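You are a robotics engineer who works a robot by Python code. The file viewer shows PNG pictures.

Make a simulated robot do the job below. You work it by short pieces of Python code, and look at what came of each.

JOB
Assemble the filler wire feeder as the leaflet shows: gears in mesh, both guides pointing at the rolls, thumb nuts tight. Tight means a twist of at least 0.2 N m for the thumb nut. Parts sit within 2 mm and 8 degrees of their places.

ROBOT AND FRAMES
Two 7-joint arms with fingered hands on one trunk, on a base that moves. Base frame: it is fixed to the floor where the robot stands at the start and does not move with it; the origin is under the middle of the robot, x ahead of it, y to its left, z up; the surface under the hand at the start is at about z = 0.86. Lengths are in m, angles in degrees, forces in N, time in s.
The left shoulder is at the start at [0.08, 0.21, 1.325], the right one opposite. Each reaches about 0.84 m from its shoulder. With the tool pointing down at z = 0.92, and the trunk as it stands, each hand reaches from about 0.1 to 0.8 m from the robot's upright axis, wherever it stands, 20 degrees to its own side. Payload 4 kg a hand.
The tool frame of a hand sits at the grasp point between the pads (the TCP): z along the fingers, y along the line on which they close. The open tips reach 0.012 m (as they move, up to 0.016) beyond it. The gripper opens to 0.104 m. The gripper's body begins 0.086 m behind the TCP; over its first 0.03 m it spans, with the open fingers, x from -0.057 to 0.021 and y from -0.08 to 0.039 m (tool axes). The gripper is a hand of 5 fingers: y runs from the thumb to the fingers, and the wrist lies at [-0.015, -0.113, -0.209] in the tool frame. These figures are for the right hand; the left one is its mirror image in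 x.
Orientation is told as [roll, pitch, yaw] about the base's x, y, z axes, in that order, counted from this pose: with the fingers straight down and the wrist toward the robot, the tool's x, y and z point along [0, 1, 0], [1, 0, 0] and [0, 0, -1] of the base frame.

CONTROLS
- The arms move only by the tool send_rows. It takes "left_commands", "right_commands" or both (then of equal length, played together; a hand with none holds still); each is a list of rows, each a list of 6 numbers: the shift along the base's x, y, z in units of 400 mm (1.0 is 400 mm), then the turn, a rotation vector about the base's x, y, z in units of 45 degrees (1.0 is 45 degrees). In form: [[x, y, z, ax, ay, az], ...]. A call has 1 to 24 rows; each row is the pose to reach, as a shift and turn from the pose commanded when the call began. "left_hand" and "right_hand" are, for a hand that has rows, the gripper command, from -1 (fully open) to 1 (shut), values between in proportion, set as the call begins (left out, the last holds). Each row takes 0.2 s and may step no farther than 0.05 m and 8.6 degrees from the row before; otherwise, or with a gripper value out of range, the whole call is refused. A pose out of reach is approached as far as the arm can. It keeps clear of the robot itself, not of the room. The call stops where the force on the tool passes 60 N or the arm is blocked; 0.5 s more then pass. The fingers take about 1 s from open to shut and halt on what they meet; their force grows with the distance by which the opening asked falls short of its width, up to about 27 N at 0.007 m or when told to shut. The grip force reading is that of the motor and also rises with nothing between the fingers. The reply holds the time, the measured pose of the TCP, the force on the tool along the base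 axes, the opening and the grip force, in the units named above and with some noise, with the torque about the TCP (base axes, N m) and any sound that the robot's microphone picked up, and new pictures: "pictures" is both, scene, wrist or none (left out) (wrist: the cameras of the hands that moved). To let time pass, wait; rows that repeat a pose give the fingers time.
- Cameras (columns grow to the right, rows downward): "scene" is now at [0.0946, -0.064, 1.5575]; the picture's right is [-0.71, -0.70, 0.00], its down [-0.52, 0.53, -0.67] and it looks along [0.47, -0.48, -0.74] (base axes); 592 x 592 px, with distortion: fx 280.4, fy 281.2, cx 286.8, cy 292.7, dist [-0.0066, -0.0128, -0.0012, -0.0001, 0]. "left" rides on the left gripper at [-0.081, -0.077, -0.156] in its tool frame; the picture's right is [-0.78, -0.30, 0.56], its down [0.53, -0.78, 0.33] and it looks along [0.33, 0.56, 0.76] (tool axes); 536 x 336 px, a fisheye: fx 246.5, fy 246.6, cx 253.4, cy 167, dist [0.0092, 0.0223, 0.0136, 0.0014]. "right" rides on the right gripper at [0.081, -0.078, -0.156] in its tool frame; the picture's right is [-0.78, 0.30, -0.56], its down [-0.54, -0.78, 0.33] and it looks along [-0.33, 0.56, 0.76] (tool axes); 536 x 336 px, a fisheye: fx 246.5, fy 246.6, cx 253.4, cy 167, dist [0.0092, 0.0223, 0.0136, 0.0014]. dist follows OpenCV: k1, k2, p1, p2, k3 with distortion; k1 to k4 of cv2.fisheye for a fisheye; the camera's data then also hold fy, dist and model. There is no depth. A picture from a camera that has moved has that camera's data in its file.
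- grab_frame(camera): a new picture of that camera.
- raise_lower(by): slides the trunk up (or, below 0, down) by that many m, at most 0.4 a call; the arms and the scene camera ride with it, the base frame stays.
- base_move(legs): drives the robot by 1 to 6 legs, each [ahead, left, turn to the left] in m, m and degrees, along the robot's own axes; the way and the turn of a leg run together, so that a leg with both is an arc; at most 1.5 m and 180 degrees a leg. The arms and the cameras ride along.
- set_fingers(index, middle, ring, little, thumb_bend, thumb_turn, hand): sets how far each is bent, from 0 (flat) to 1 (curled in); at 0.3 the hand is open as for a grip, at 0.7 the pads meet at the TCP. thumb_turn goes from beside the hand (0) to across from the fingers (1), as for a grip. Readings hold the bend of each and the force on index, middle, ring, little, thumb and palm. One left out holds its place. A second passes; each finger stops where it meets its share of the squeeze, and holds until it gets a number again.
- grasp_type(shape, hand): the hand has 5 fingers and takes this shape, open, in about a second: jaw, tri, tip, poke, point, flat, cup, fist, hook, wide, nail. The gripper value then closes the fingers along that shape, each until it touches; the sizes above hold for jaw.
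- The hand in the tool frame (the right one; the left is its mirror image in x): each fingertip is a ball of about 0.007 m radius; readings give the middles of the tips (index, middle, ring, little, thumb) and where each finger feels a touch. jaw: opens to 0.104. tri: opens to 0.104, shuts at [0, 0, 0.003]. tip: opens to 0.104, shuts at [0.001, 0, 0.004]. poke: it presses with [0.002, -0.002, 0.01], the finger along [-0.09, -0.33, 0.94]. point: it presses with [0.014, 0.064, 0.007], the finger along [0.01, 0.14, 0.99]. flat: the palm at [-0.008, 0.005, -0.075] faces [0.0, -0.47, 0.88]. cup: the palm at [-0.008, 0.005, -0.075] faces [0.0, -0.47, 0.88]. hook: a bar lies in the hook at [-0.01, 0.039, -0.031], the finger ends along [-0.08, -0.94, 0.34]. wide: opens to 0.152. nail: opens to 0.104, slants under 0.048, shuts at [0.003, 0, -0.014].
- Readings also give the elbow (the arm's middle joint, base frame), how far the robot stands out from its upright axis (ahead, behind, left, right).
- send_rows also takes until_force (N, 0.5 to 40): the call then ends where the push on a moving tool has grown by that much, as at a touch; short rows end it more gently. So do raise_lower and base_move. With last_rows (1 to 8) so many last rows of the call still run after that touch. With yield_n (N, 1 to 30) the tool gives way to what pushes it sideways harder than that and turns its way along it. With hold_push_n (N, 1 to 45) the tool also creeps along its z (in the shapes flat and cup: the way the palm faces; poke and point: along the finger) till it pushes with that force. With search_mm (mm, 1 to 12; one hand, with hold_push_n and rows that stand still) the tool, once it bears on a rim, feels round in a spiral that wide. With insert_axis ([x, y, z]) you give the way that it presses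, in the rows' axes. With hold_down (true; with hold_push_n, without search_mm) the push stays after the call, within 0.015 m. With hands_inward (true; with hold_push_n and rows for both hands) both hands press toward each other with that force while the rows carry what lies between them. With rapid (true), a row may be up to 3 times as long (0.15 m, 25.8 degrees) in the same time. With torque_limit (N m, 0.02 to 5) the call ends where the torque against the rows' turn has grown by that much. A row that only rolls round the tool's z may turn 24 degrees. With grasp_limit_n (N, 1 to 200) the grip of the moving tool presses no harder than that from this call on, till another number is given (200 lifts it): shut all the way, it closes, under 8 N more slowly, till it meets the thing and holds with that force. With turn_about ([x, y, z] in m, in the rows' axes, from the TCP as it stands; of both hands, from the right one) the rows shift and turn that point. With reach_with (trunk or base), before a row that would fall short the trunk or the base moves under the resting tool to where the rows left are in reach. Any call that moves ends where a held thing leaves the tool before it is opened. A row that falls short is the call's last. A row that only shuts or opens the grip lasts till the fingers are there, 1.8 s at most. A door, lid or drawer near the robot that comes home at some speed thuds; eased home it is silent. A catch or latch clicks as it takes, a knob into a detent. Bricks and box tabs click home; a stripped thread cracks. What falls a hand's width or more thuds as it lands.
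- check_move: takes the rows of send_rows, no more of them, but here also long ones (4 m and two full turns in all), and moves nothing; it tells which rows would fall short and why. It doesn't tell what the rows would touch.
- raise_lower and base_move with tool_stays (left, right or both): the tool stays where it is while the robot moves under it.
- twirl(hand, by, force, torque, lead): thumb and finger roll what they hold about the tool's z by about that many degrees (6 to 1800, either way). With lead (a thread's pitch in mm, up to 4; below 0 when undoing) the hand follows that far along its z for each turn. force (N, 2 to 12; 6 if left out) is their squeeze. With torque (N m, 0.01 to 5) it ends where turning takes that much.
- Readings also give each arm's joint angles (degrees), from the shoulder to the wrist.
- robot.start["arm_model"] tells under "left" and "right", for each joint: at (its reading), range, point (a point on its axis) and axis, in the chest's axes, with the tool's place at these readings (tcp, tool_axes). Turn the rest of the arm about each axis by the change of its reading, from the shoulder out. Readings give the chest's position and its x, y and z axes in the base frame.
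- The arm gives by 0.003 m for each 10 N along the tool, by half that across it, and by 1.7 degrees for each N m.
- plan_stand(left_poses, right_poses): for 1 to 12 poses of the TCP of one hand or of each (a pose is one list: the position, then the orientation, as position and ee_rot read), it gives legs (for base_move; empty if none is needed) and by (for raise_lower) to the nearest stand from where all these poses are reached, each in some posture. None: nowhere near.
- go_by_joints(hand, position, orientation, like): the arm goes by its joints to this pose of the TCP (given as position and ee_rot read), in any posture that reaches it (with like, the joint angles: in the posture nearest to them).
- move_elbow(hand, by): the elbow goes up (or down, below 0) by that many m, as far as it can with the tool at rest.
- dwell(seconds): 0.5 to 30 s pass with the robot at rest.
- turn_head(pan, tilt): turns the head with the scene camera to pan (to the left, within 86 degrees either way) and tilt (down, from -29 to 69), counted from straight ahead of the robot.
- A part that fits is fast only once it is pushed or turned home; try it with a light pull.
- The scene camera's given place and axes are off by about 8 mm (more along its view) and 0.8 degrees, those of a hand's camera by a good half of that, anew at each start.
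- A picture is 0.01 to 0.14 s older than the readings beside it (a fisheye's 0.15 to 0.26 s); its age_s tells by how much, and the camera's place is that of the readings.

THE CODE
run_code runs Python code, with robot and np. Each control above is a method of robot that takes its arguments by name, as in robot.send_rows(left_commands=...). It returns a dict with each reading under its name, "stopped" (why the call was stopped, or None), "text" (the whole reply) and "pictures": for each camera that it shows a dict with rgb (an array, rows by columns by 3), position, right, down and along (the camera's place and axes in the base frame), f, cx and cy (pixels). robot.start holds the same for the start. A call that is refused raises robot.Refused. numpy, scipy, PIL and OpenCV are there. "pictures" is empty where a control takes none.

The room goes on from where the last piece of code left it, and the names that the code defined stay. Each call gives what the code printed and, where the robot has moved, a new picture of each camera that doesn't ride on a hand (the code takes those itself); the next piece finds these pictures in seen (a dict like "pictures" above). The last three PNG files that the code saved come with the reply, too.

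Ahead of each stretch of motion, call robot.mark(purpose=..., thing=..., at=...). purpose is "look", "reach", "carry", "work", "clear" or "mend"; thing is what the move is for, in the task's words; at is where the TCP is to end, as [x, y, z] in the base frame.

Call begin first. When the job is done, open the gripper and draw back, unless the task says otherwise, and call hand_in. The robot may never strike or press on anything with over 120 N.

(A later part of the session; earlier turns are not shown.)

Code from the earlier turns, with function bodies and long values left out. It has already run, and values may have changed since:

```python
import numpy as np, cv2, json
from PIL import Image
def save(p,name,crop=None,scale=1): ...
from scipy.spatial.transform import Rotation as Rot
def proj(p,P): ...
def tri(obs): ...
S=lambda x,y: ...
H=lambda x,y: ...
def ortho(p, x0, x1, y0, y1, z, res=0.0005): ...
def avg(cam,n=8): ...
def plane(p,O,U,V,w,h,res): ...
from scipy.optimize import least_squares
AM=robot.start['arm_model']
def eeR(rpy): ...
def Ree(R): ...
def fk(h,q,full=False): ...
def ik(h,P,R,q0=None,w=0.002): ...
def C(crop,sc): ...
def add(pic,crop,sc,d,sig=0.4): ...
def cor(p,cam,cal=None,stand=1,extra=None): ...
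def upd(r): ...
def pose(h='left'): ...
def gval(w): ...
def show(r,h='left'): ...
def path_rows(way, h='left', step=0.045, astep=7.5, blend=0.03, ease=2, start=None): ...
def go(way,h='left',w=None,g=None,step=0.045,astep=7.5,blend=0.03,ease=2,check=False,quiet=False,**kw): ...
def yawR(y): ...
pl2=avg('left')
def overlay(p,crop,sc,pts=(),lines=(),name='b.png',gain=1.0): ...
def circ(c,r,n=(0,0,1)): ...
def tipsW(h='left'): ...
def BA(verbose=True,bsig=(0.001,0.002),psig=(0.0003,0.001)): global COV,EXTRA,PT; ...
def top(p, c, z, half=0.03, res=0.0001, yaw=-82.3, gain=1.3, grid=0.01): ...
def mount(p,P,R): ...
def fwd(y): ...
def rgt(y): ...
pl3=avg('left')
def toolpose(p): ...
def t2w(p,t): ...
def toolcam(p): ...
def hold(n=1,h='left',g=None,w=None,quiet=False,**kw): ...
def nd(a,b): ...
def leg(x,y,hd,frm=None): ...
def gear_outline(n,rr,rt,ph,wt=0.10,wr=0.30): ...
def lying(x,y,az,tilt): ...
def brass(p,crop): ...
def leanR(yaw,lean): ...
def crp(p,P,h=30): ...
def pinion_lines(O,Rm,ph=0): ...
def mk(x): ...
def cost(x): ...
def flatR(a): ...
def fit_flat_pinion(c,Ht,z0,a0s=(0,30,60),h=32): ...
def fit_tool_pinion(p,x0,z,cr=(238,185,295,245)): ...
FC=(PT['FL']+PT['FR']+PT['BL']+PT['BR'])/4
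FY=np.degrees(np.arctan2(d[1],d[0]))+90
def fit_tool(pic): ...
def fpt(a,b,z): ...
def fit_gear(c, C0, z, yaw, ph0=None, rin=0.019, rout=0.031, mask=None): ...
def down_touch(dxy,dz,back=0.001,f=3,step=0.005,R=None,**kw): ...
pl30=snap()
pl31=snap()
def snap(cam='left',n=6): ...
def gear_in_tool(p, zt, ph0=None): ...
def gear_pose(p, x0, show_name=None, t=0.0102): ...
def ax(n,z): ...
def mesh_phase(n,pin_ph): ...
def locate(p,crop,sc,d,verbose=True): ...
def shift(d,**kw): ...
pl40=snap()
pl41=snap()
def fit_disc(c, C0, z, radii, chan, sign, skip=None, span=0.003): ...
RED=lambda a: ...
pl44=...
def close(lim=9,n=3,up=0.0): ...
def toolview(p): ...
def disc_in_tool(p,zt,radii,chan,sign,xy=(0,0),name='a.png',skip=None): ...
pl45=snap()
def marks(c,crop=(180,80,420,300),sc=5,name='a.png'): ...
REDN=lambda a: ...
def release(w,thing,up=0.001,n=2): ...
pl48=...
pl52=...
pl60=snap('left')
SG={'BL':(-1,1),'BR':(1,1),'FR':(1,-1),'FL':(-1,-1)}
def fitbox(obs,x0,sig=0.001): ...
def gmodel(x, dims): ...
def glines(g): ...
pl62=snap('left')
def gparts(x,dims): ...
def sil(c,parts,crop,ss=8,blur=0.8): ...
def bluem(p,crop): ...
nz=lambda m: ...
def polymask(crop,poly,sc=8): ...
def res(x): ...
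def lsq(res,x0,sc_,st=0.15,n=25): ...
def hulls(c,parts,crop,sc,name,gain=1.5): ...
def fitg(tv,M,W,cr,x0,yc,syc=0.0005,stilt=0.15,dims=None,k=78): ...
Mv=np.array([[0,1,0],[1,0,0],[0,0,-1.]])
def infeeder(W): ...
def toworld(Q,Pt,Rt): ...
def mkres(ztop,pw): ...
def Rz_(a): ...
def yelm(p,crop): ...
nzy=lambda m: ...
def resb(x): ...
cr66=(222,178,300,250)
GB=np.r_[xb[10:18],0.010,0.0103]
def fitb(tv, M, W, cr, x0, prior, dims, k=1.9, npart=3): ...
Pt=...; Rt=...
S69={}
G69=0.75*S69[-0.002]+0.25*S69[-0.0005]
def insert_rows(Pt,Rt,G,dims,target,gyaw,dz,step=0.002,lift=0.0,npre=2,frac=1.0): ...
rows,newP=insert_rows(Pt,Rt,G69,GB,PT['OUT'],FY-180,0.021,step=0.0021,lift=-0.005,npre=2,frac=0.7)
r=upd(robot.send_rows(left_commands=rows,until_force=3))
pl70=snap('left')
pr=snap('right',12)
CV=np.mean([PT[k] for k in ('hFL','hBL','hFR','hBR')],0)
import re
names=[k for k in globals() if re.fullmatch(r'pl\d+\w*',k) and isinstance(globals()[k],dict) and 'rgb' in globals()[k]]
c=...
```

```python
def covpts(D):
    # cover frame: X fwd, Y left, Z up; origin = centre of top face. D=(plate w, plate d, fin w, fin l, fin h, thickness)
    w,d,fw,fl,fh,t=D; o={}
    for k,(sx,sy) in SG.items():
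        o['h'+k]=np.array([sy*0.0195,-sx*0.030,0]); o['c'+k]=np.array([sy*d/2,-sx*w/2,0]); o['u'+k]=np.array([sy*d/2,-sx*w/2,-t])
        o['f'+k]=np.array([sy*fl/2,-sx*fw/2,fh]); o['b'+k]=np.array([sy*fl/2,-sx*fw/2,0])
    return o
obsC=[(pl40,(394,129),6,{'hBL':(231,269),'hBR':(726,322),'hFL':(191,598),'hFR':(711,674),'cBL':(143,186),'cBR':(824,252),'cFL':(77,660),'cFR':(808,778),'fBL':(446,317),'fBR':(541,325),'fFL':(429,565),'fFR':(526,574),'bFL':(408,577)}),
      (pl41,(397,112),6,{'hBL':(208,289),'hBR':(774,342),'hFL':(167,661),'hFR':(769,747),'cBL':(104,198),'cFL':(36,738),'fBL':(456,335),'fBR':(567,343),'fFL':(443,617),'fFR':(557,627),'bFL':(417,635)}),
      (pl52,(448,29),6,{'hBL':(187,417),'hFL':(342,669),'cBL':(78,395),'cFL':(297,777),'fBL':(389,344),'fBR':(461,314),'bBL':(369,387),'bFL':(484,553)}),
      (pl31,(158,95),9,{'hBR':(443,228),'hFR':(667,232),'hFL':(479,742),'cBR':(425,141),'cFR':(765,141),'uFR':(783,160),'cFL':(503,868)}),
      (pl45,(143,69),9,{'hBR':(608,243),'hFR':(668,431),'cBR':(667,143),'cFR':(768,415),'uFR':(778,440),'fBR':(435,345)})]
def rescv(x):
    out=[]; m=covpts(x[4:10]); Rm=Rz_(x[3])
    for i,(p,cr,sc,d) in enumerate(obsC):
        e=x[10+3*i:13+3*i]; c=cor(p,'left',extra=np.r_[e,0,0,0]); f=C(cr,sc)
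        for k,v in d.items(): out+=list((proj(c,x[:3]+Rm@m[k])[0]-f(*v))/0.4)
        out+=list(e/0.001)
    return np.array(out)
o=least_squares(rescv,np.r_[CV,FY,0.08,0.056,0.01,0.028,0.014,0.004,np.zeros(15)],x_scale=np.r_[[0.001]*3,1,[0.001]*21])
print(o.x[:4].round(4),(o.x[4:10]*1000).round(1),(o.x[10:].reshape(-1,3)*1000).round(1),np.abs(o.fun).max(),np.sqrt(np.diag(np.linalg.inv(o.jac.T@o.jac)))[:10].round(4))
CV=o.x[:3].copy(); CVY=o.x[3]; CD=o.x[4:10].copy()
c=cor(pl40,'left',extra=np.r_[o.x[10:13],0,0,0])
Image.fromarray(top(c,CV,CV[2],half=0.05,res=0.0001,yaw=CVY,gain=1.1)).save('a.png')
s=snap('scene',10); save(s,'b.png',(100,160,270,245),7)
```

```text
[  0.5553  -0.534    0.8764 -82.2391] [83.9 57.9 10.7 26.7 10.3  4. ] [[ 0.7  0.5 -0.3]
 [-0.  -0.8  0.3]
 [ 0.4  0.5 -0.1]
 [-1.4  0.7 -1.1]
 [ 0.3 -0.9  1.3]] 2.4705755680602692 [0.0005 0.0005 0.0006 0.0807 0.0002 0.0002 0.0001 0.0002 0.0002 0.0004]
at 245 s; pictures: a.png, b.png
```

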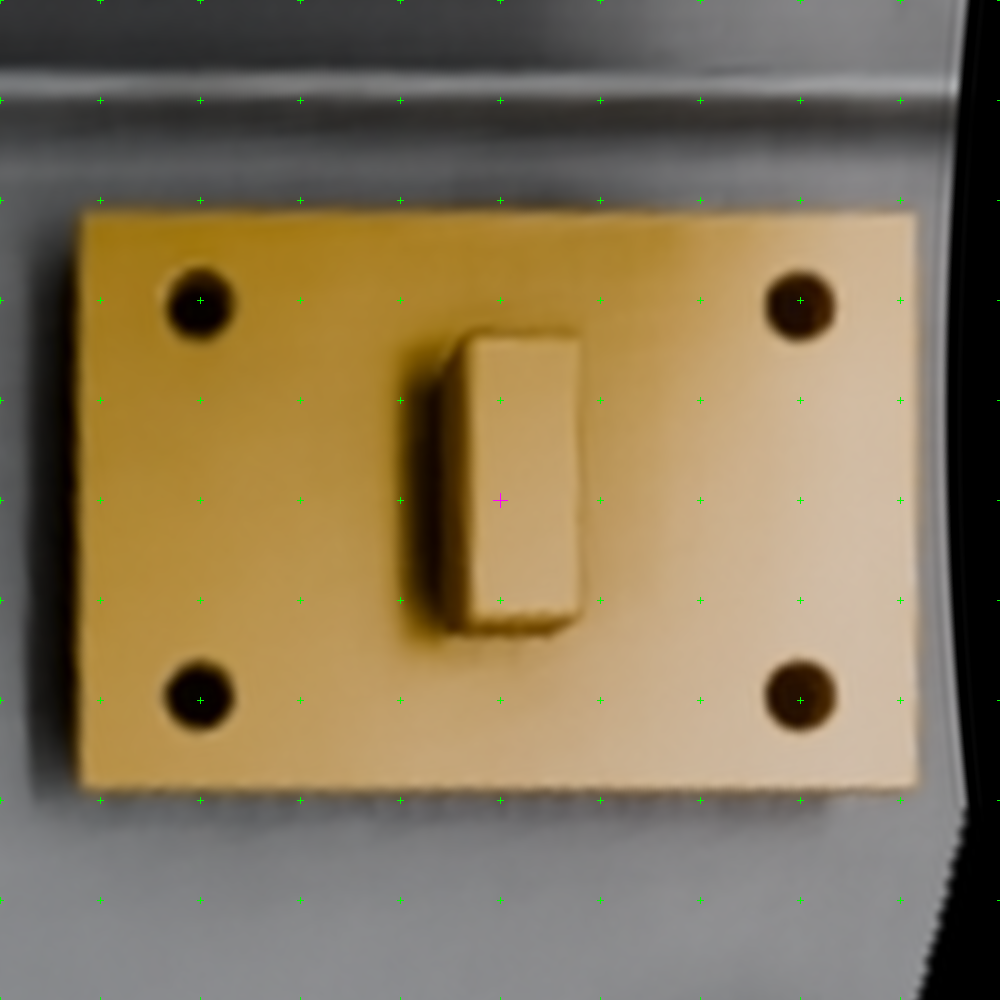

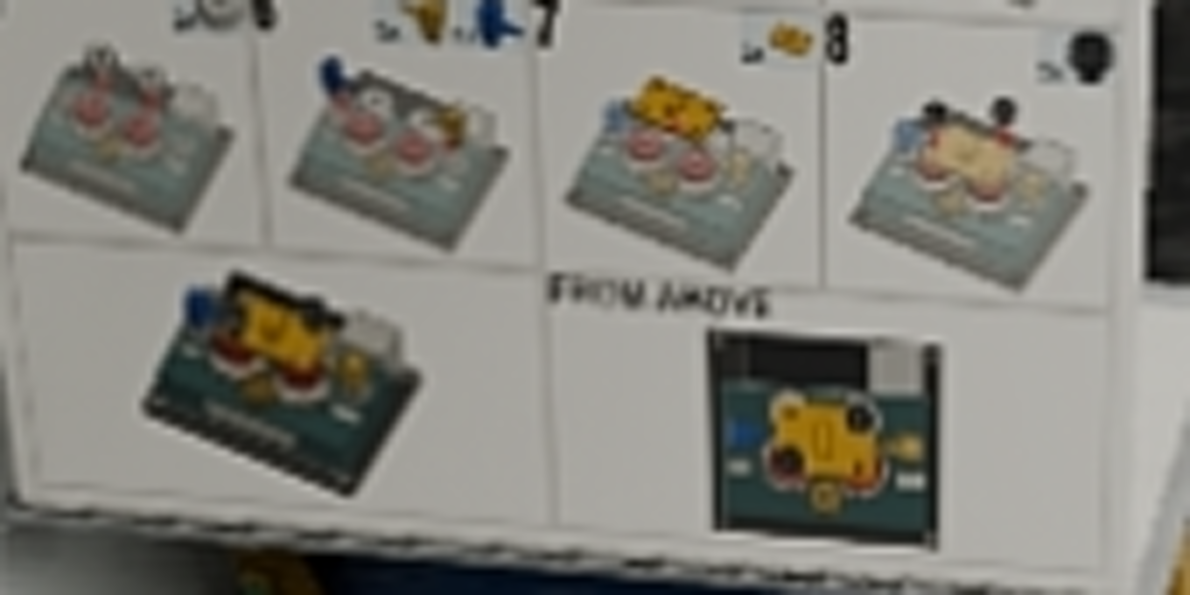

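```python
save(s,'a.png',(80,190,330,330),5)
save(np.clip(np.vstack([np.hstack([pl60['rgb'],pl48['rgb']]),np.hstack([pl44['rgb'],pl62['rgb']])])*1.3,0,255),'b.png',None,1.5)
save(np.clip(np.vstack([np.hstack([pl30['rgb'],pl40['rgb']]),np.hstack([pl52['rgb'],pr['rgb']])])*1.3,0,255),'c.png',None,1.5)
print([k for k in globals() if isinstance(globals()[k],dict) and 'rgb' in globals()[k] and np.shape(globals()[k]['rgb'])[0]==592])
```

```text
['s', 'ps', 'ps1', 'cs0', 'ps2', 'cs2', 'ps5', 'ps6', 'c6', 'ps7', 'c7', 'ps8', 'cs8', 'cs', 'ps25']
at 245 s; pictures: a.png, b.png, c.png
```

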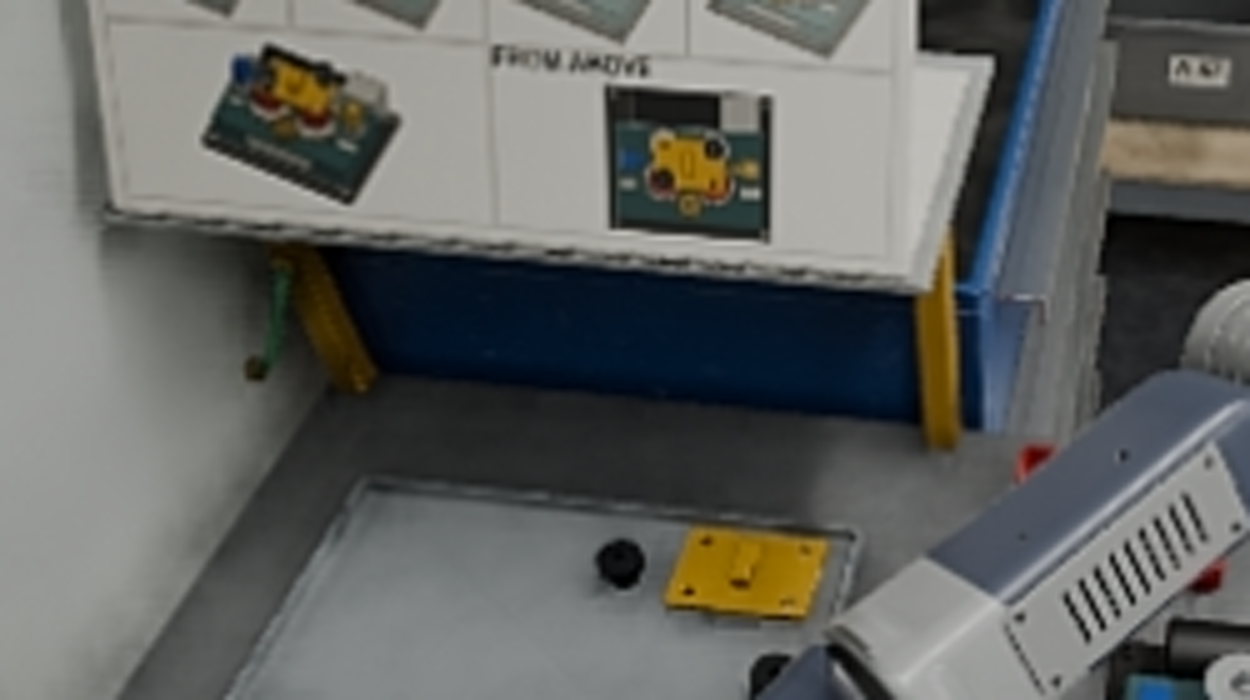

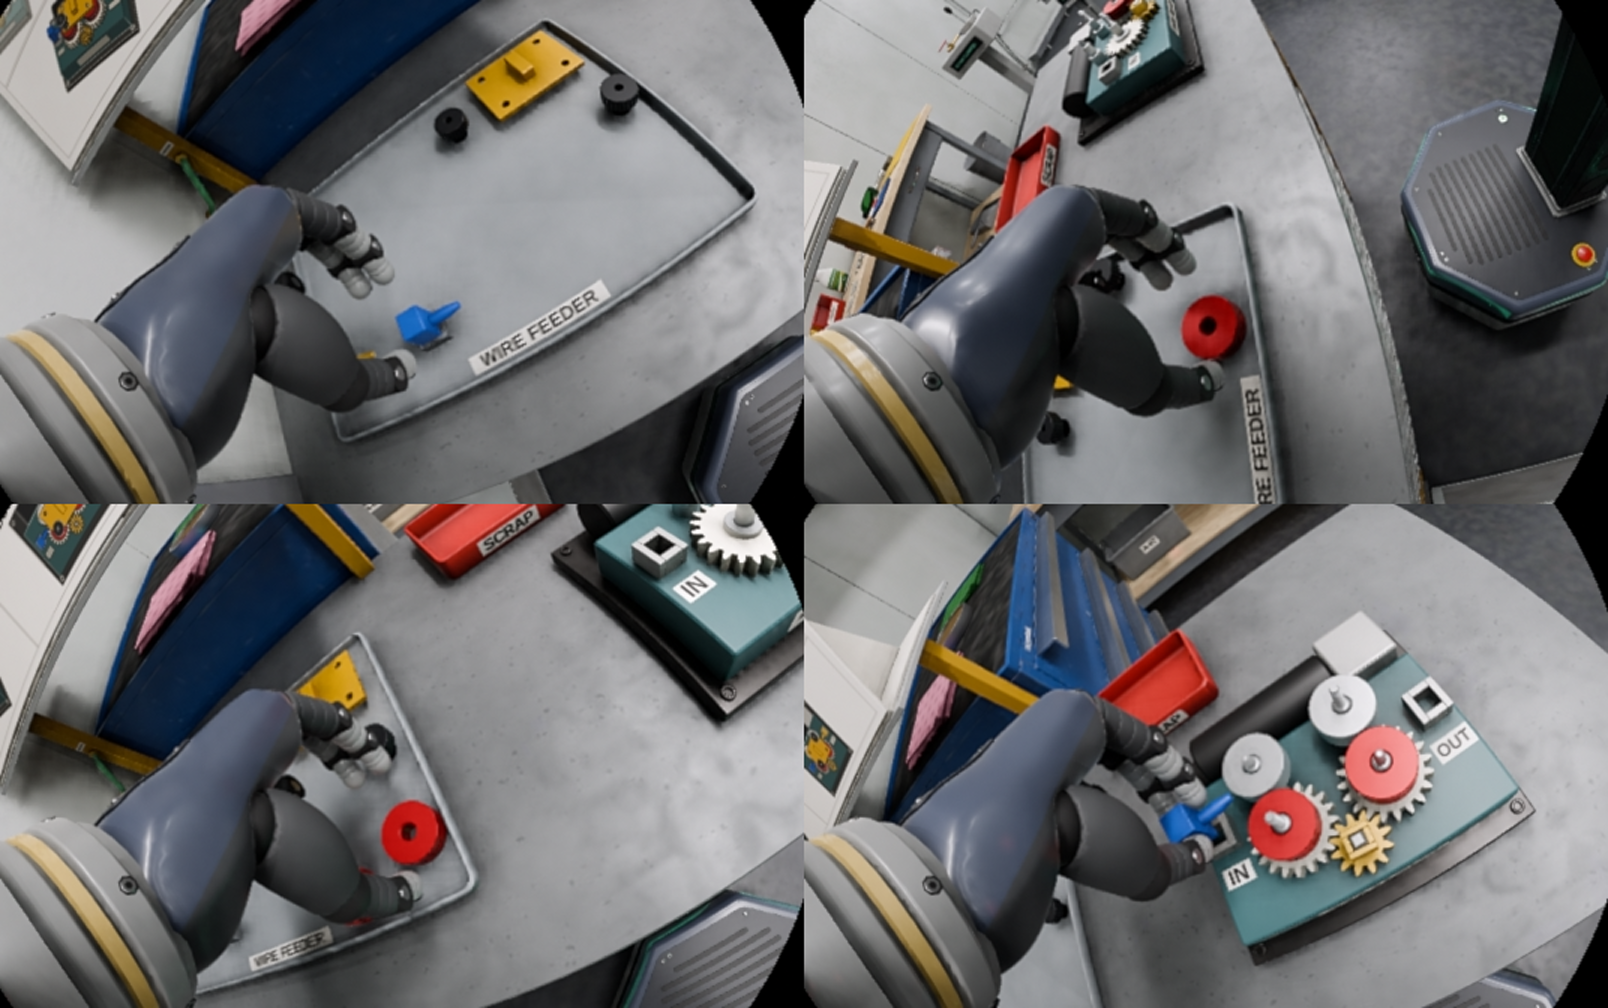

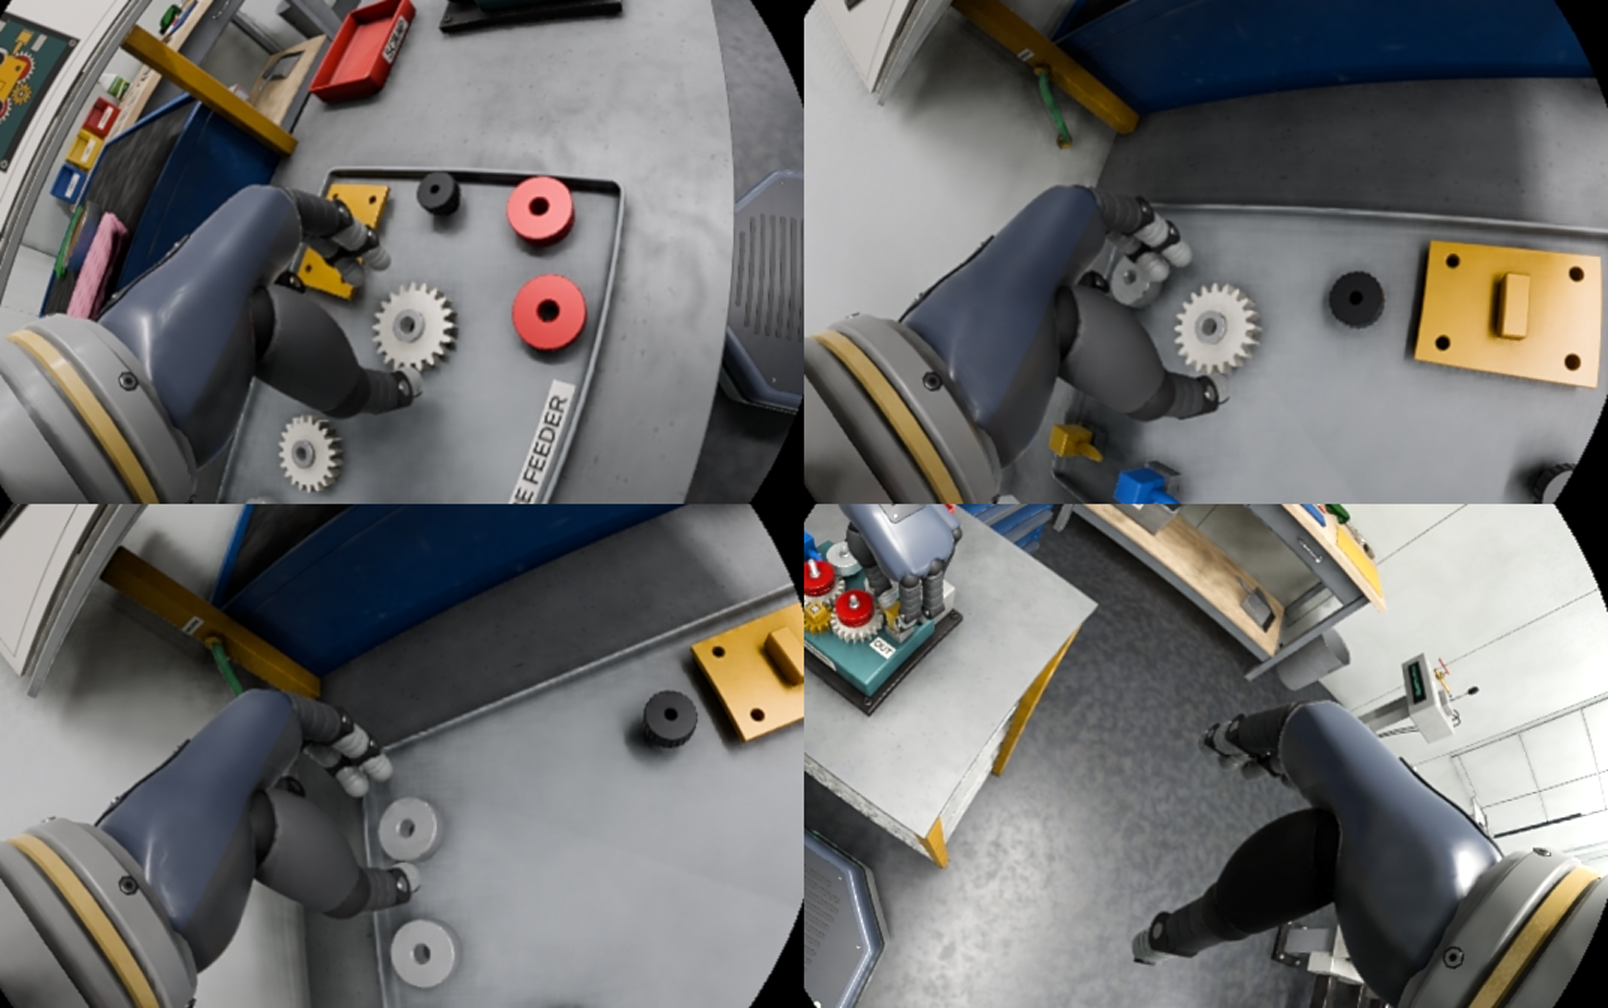

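```python
cs=cor(s,'scene')
def tri2(L):
    o=least_squares(lambda P:np.concatenate([proj(c,P)[0]-uv for c,uv in L]),[0.6,-0.6,1.04]); return o.x,o.fun.round(1)
cl=lambda p:cor(p,'left')
A,e=tri2([(cl(pl60),np.array([74,184])/1.5),(cl(pl40),np.array([77,104])/1.5),(cl(pl52),np.array([30,192])/1.5),(cs,np.array([80+103/5,190+222/5]))]); print(A,e)
B,e=tri2([(cl(pl48),np.array([46,163])/1.5),(cs,np.array([80+927/5,190+292/5]))]); print(B,e)
for Q in (A,B): print((Q-CV)@rgt(FY),(Q-CV)@fwd(FY),Q[2])
# wrist now, drawn into the scene picture
P,R=pose(); Wp=P+R@[0.015,-0.113,-0.209]
t=np.linspace(0,2*np.pi,40)
def sph(c,Pc,r):
    d=Pc-c['position']; d/=np.linalg.norm(d); a=np.cross(d,[0,0,1]); a/=np.linalg.norm(a); b=np.cross(d,a); return Pc+r*(np.outer(np.cos(t),a)+np.outer(np.sin(t),b))
overlay(cs,(290,220,420,360),7,[Wp,P],[sph(cs,Wp,0.04),sph(cs,Wp,0.05),np.array([P+R@[0.07,y,z] for y,z in((0.05,-0.03),(0.04,-0.1),(-0.113,-0.209))])],name='a.png')
```

```text
[ 0.8892 -0.5268  1.065 ] [-2.3 -2.2  0.5  0.8  1.2  0.6 -1.1  0. ]
[ 0.4521 -0.5897  1.0673] [ 0.9 -0.4 -1.1 -1.5]
-0.3319207164745709 0.03710991551295892 1.064979240190852
0.10965131290152798 0.041577885229758464 1.0672725206849907
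at 245 s; pictures: a.png
```

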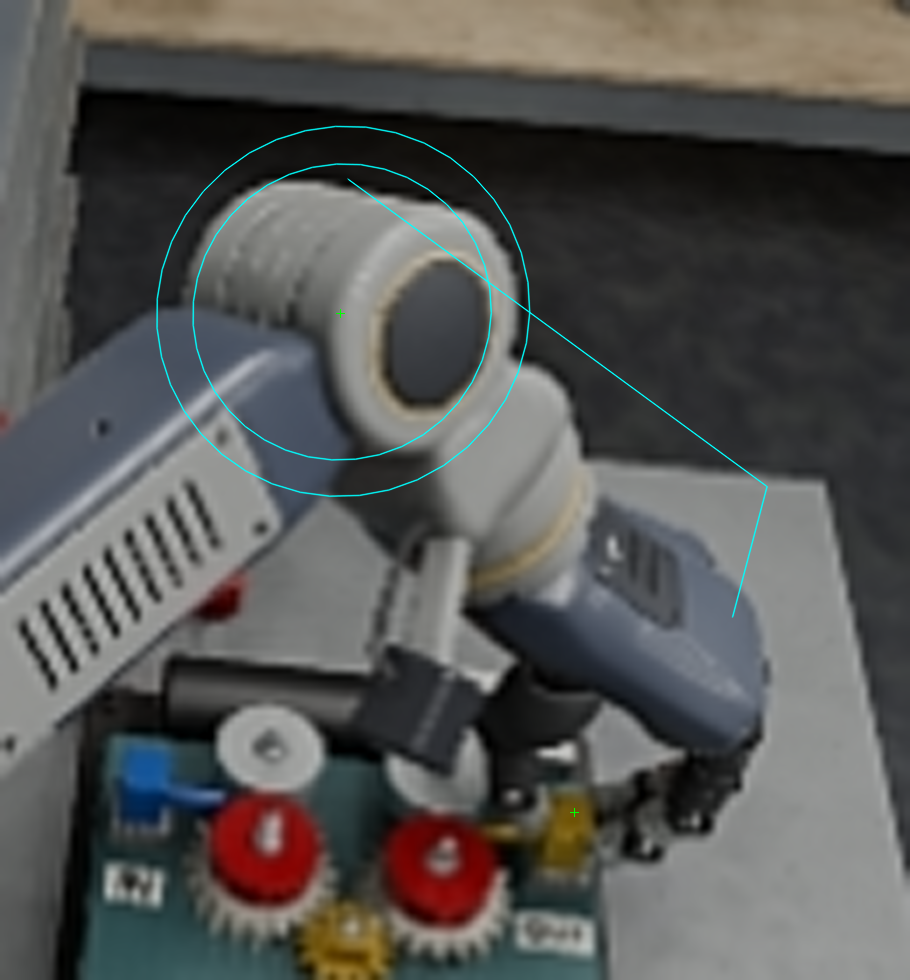

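```python
r=release(0.030,'brass guide',up=0.001)
P,R=pose()
RC=leanR(FY-73,3)
pre=np.r_[(CV-0.022*fwd(FY))[:2],0.910]
way=[(np.r_[P[:2],0.995],None),(np.array([0.33,-0.47,0.99]),None),(np.array([0.52,-0.475,0.955]),RC),(pre,RC)]
go(way,check=True,step=0.045,astep=8)
for Q in (pre,np.r_[CV[:2],0.889]):
    Wp=Q+RC@[0.015,-0.113,-0.209]; print('wrist behind cover centre',(Wp-CV)@fwd(FY),Wp[2])
print(r['left_finger forces'])
```

```text
t 245.8 stop None pos [0.1555, -0.4918, 0.9368] rot [2.5, 1.2, -173.4] F [0.1, -0.4, 0.0] T [-0.01, -0.01, -0.01] w 0.022 gf 0.0 ff [0.0, 0.0, 0.0, 0.0, 0.1, 0.0] elbow [0.4334, -0.2432, 1.0775]
  >> ["left joints allow a turn about the tool's z of: [40.0, -150.0]"]
13 every row is in reach
left fingertips at the last pose, as now bent (base frame): [[0.529, -0.512, 0.906], [0.536, -0.528, 0.907], [0.566, -0.529, 0.974], [0.571, -0.539, 0.981], [0.573, -0.502, 0.907]]
wrist behind cover centre -0.051173356918072066 1.11949861210735
wrist behind cover centre -0.029173356918072057 1.0984986121073501
[0.0, 0.0, 0.0, 0.0, 0.1, 0.0]
at 246 s; pictures: scene
```

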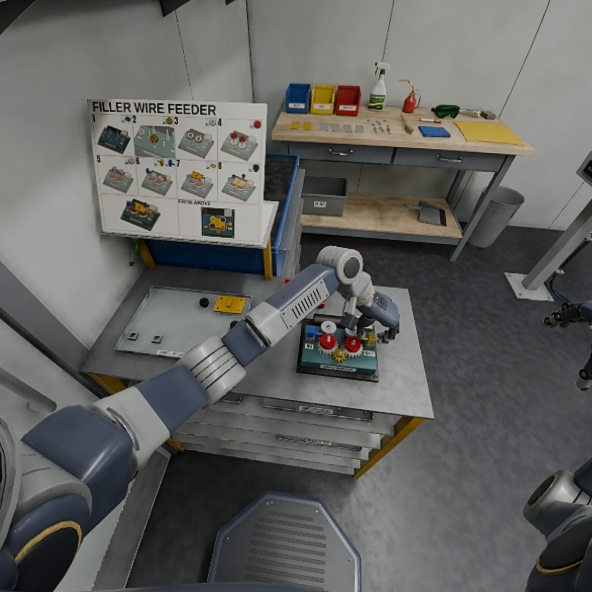

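```python
robot.mark(purpose='reach',thing='cover',at=[float(CV[0]),float(CV[1]),0.889])
r=go(way,step=0.045,astep=8,w=0.032)
print(r['left_fingertips'],r['left_joint angles'])
pl71=snap('left'); c=cor(pl71,'left'); print(toolpose(pl71)[0],pose()[0])
m=covpts(CD); cw={k:CV+Rz_(CVY)@v for k,v in m.items()}
crC=(140,90,340,290); overlay(c,crC,5,[cw[k] for k in cw if k[0] in 'hcf'],name='a.png',gain=1.2)
print({k:((proj(c,v)[0]-crC[:2]+.5)*5-.5).round().astype(int).tolist() for k,v in cw.items() if k[0] in 'hcf'})
s=snap('scene'); save(s,'s.png',(130,200,400,400),4)
```

```text
t 249.4 stop None pos [0.5531, -0.5122, 0.9098] rot [3.5, -0.1, -155.8] F [0.0, 0.5, 0.5] T [-0.02, 0.0, -0.01] w 0.0309 gf 0.1 ff [0.0, 0.0, 0.0, 0.1, 0.0, 0.0] elbow [0.5762, -0.1802, 1.0597]
  >> ["left joints allow a turn about the tool's z of: [50.0, -220.0]"]
[[-0.0086, 0.0235, 0.0042], [0.0086, 0.0227, 0.0043], [0.0249, -0.007, -0.0546], [0.0357, -0.0083, -0.0625], [-0.0006, -0.0234, 0.0024]] [27.3, 47.6, -23.1, 53.3, 53.4, -89.3, -81.4]
[ 0.5512 -0.5114  0.9104] [ 0.5531 -0.5122  0.9098]
{'hBL': [515, 836], 'cBL': [482, 900], 'fBL': [496, 702], 'hBR': [495, 544], 'cBR': [459, 502], 'fBR': [493, 647], 'hFR': [652, 493], 'cFR': [687, 420], 'fFR': [606, 618], 'hFL': [687, 811], 'cFL': [741, 871], 'fFL': [612, 676]}
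at 249 s; pictures: scene, a.png, s.png
```

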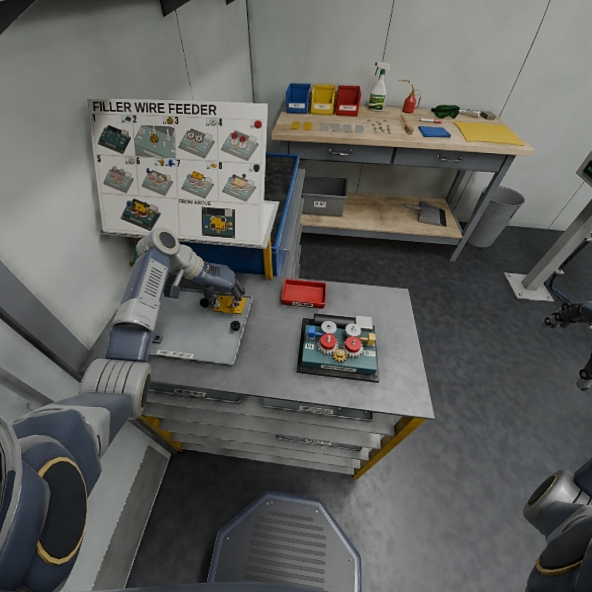

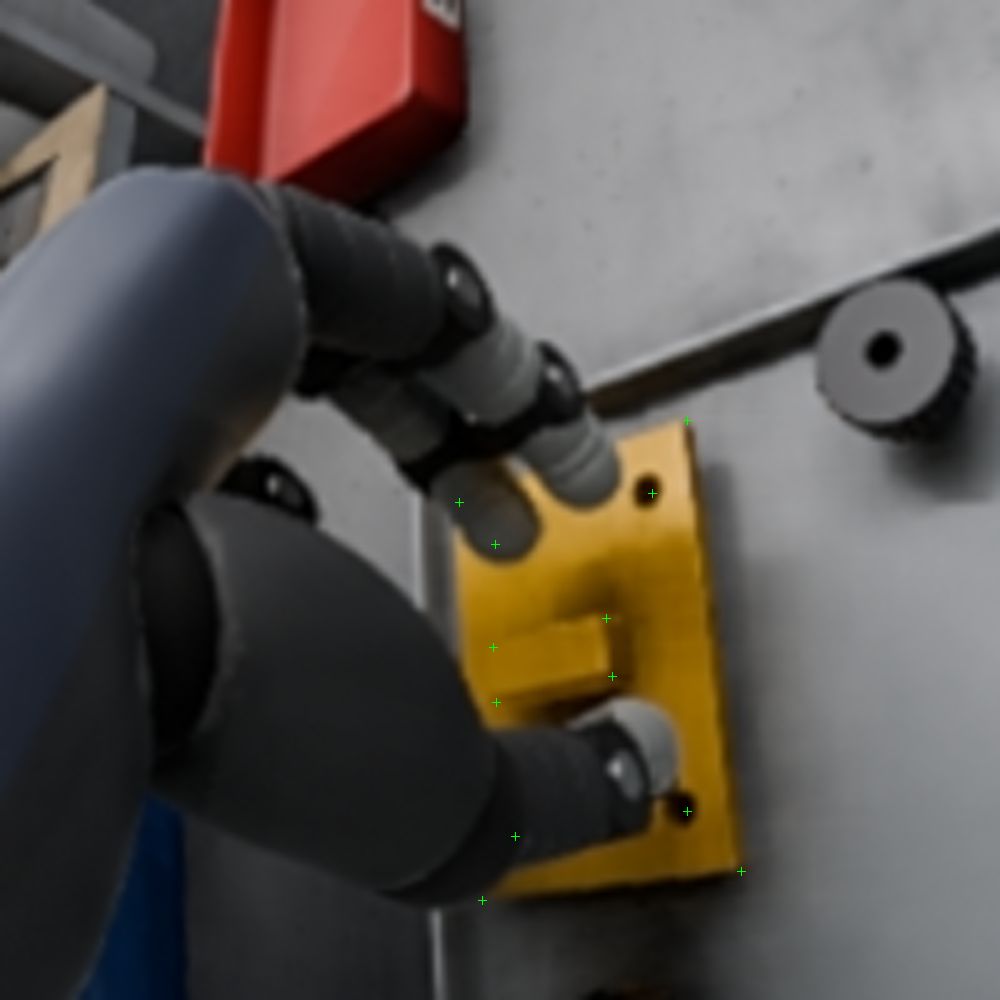

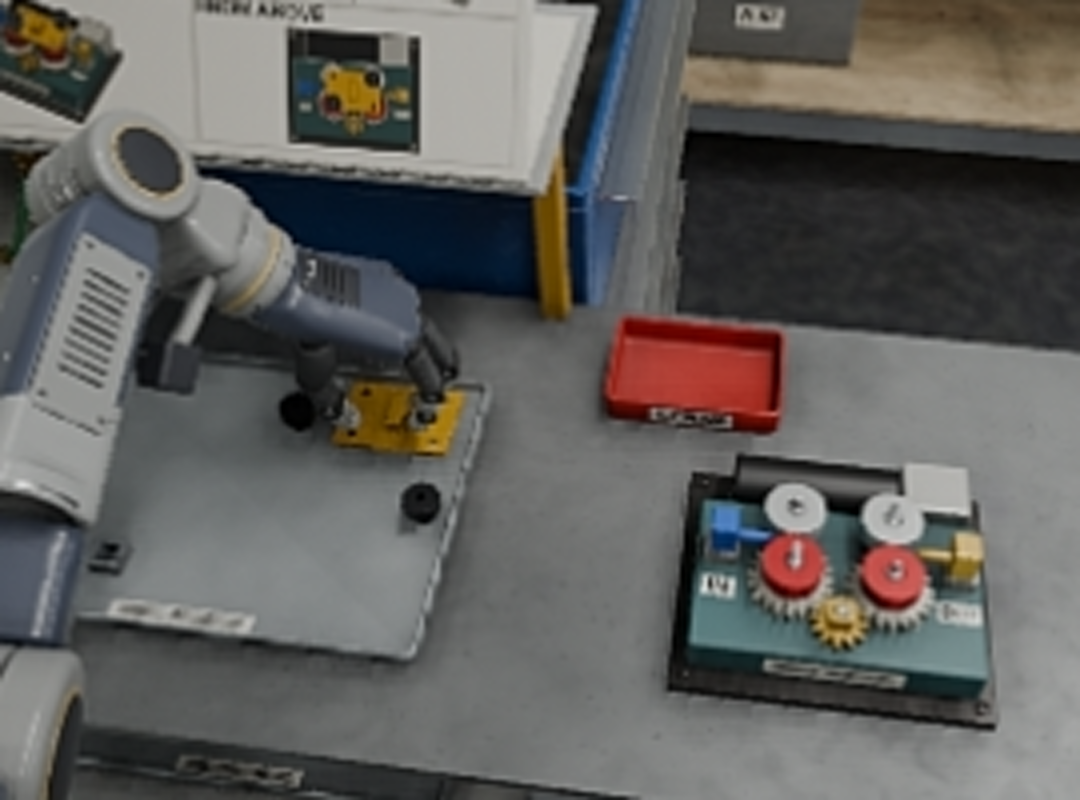

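```python
for k,v in cw.items(): PT['C'+k]=v
Pt,Rt,cc=locate(pl71,(140,90),5,{'ChFR':(647,491),'CcFR':(683,419),'CcFL':(737,869),'CfFR':(602,616),'CfFL':(608,674),'ChFL':(681,808)})
tg=CV-0.002*fwd(FY); d=tg-Pt; print(Pt,d)
rows=[[d[0]*f_/0.4,d[1]*f_/0.4,-z_/0.4,0,0,0] for f_,z_ in ((0.25,0.002),(0.5,0.005),(0.75,0.008),(0.95,0.011),(1,0.014),(1,0.0165),(1,0.0185),(1,0.020),(1,0.0215),(1,0.023),(1,0.0245),(1,0.026))]
rows.append(list(rows[-1])); rows[-1][2]+=0.0004/0.4
rows=[[float(v) for v in q] for q in rows]
print(robot.check_move(left_commands=rows)['text'],AM['left']['range'])
r=upd(robot.send_rows(left_commands=rows,until_force=2,last_rows=1)); show(r); print(r['left_fingertips'],r['left_joint angles'])
pl72=snap('left'); c=cor(pl72,'left'); overlay(c,crC,5,[cw[k] for k in cw if k[0] in 'hcf'],name='a.png',gain=1.2)
print(toolpose(pl72)[0])
```

```text
locate shift [ 0.4  0.8 -0.2] [ 0.01 -0.01 -0.01] rms 0.13
[ 0.5516 -0.5107  0.9102] [ 0.0034 -0.0214 -0.0338]
every row is in reach
left fingertips at the last pose, as now bent (base frame): [[0.531, -0.535, 0.88], [0.538, -0.551, 0.881], [0.571, -0.55, 0.941], [0.576, -0.559, 0.948], [0.577, -0.523, 0.881]] [[-107.0, 107.0], [-66.0, 124.0], [-147.0, 147.0], [2.0, 147.0], [-164.0, 164.0], [-115.0, 115.0], [-172.0, 172.0]]
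t 252.4 stop None pos [0.5555, -0.5337, 0.8902] rot [3.3, -0.1, -155.8] F [0.5, -0.3, -0.4] T [0.0, -0.03, -0.02] w 0.031 gf 0.1 ff [0.0, 0.1, 0.1, 0.0, 0.1, 0.0] elbow [0.5756, -0.1988, 1.0727]
  >> ["left joints allow a turn about the tool's z of: [30.0, -200.0]", 'a touch in row 11; it went on from row 13']
[[-0.0086, 0.0235, 0.0042], [0.0086, 0.0227, 0.0043], [0.0249, -0.007, -0.0546], [0.0357, -0.0083, -0.0625], [-0.0006, -0.0234, 0.0024]] [24.4, 51.3, -22.4, 42.5, 54.0, -84.4, -85.8]
[ 0.5561 -0.5329  0.8906]
at 252 s; pictures: scene, a.png
```

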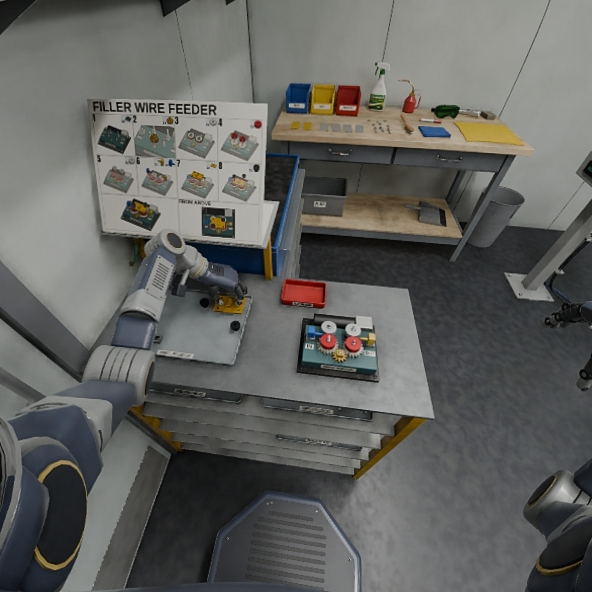

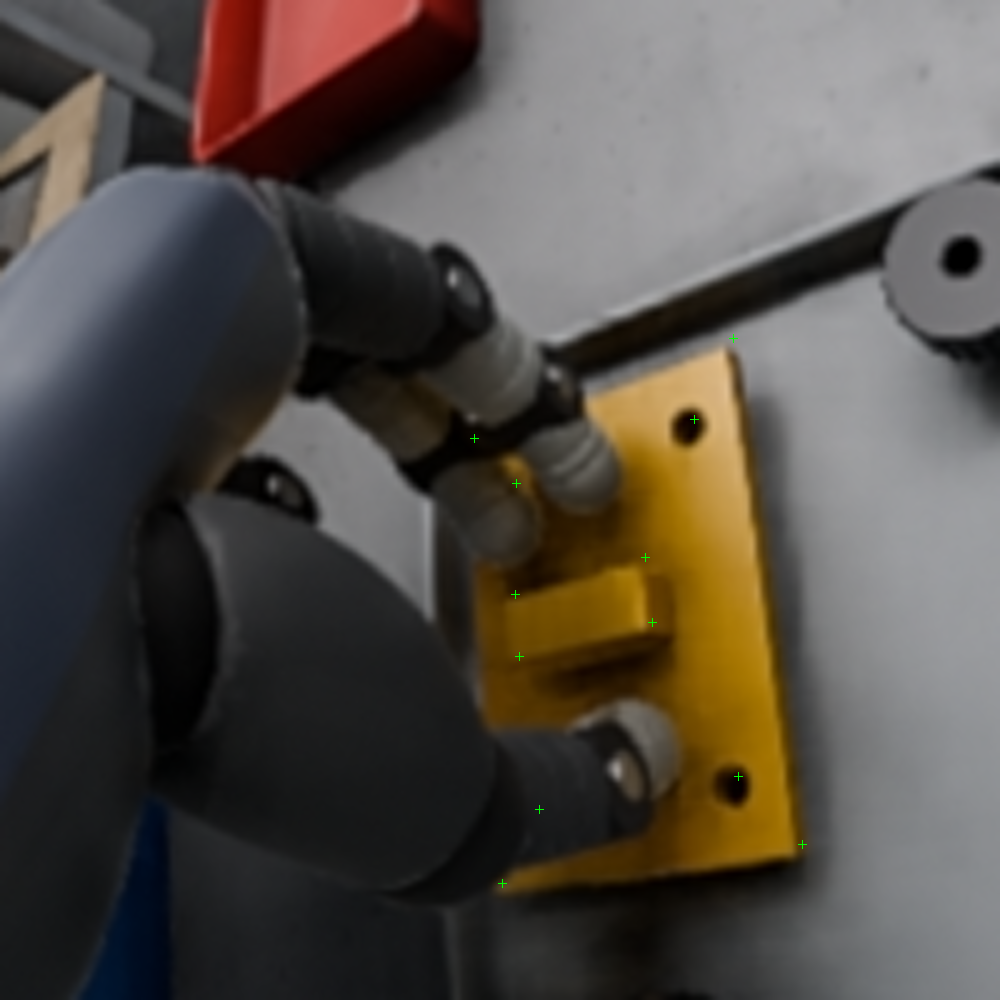

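```python
r=close(lim=8,n=5,up=-0.0012)
pl73=snap('left'); c=cor(pl73,'left'); overlay(c,crC,5,[cw[k] for k in cw if k[0] in 'hcf'],name='a.png',gain=1.2)
print(toolpose(pl73)[0])
```

```text
t 253.9 stop None pos [0.5554, -0.5333, 0.8899] rot [3.3, -0.1, -155.8] F [1.8, 0.5, 1.7] T [0.04, 0.01, -0.03] w 0.0077 gf 8.2 ff [3.9, 3.0, 0.0, 0.0, 6.9, 0.0] elbow [0.5756, -0.1988, 1.0727]
  >> ['left_mean force: [0.29, 0.11, 1.84]', 'left_touch: [[-0.0105, 0.006, 0.0067], [0.0095, 0.0088, 0.004], -, -, [-0.0007, -0.007, 0.0039]]', 'right_mean force: [-0.07, 0.03, -0.01]', "left joints allow a turn about the tool's z of: [30.0, -200.0]"]
[[-0.0083, 0.0104, 0.0033], [0.0092, 0.0142, 0.004], [0.0255, -0.0073, -0.057], [0.0358, -0.0072, -0.0627], [0.0004, -0.0114, 0.0027]]
[ 0.5561 -0.5325  0.8904]
at 254 s; pictures: scene, a.png
```

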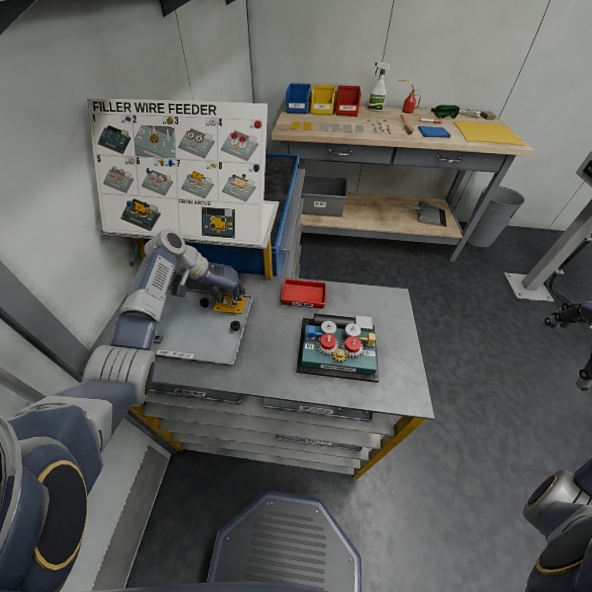

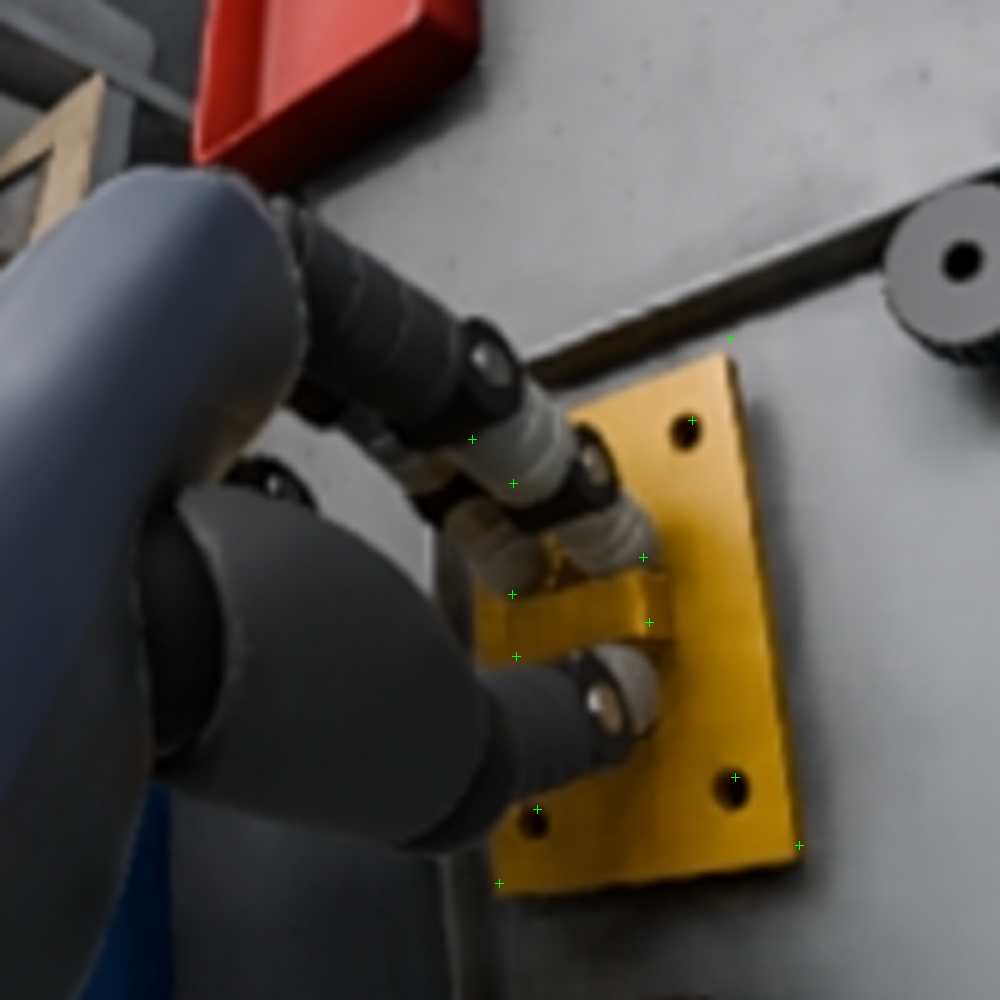

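```python
def fitcov(p,cr,sc,d,x0=None,prior=None):
    tv=toolview(p); f=C(cr,sc); m=covpts(CD)
    def res(x):
        Rm=Rot.from_rotvec(x[3:]).as_matrix()
        out=np.concatenate([(proj(tv,x[:3]+Rm@m[k])[0]-f(*v))/(0.25 if k[0]=='h' else 0.5) for k,v in d.items()])
        return out if prior is None else np.r_[out,prior(x)]
    o=least_squares(res,np.r_[0,0,-0.013,0,0,np.radians(73)] if x0 is None else x0,x_scale=[0.001]*3+[0.02]*3)
    sd=np.sqrt(np.diag(np.linalg.inv(o.jac.T@o.jac)))
    print((o.x[:3]*1000).round(1),np.degrees(o.x[3:]).round(1),'sd',(sd[:3]*1000).round(1),np.degrees(sd[3:]).round(1),np.abs(o.fun).max().round(1)); return o.x
K73=fitcov(pl73,(140,90),5,{'hFR':(685,431),'hFL':(731,790),'hBL':(534,823),'cFR':(725,352),'cFL':(797,860),'cBL':(496,897),'fFR':(638,571),'fFL':(646,636)})
def covshow(p,K,name,cr=(215,145,320,285),sc=8):
    m=covpts(CD); Rm=Rot.from_rotvec(K[3:]).as_matrix(); W={k:K[:3]+Rm@v for k,v in m.items()}; t=np.linspace(0,2*np.pi,30)
    L=[np.array([W[q+k] for k in ('BL','BR','FR','FL','BL')]) for q in 'cf']+[W['h'+k]+(np.c_[np.cos(t),np.sin(t),0*t]*0.0035)@Rm.T for k in SG]
    overlay(toolview(p),cr,sc,lines=L,name=name,gain=1.25)
P,R=pose()
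robot.mark(purpose='carry',thing='cover',at=[float(FC[0]),float(FC[1]),0.946])
r=go([(P+[0,0,0.010],None),(P+np.r_[-0.02*fwd(FY)[:2],0.024],None)],step=0.010,ease=1,blend=0.008); print(r['left_fingertips'])
pl74=snap('left'); covshow(pl74,K73,'a.png')
```

```text
[ -0.5   1.6 -13.7] [-3.2  2.  74. ] sd [0.2 0.3 0.5] [0.5 0.8 0.3] 0.9
t 255.2 stop None pos [0.5513, -0.5118, 0.9131] rot [3.4, 0.0, -155.8] F [-0.7, -0.4, -0.7] T [-0.02, 0.01, 0.05] w 0.0064 gf 8.0 ff [4.6, 3.5, 0.0, 0.0, 8.3, 0.1] elbow [0.5769, -0.1796, 1.0602]
  >> ['left_touch: [[-0.0078, 0.007, 0.0044], [0.0087, 0.0086, 0.0041], -, -, [-0.0017, -0.0052, 0.0038]]', "left joints allow a turn about the tool's z of: [50.0, -210.0]"]
[[-0.0083, 0.0104, 0.0033], [0.0083, 0.0143, 0.0042], [0.0252, -0.0046, -0.0662], [0.0367, -0.0059, -0.0703], [0.0005, -0.0113, 0.0023]]
at 255 s; pictures: scene, a.png
```

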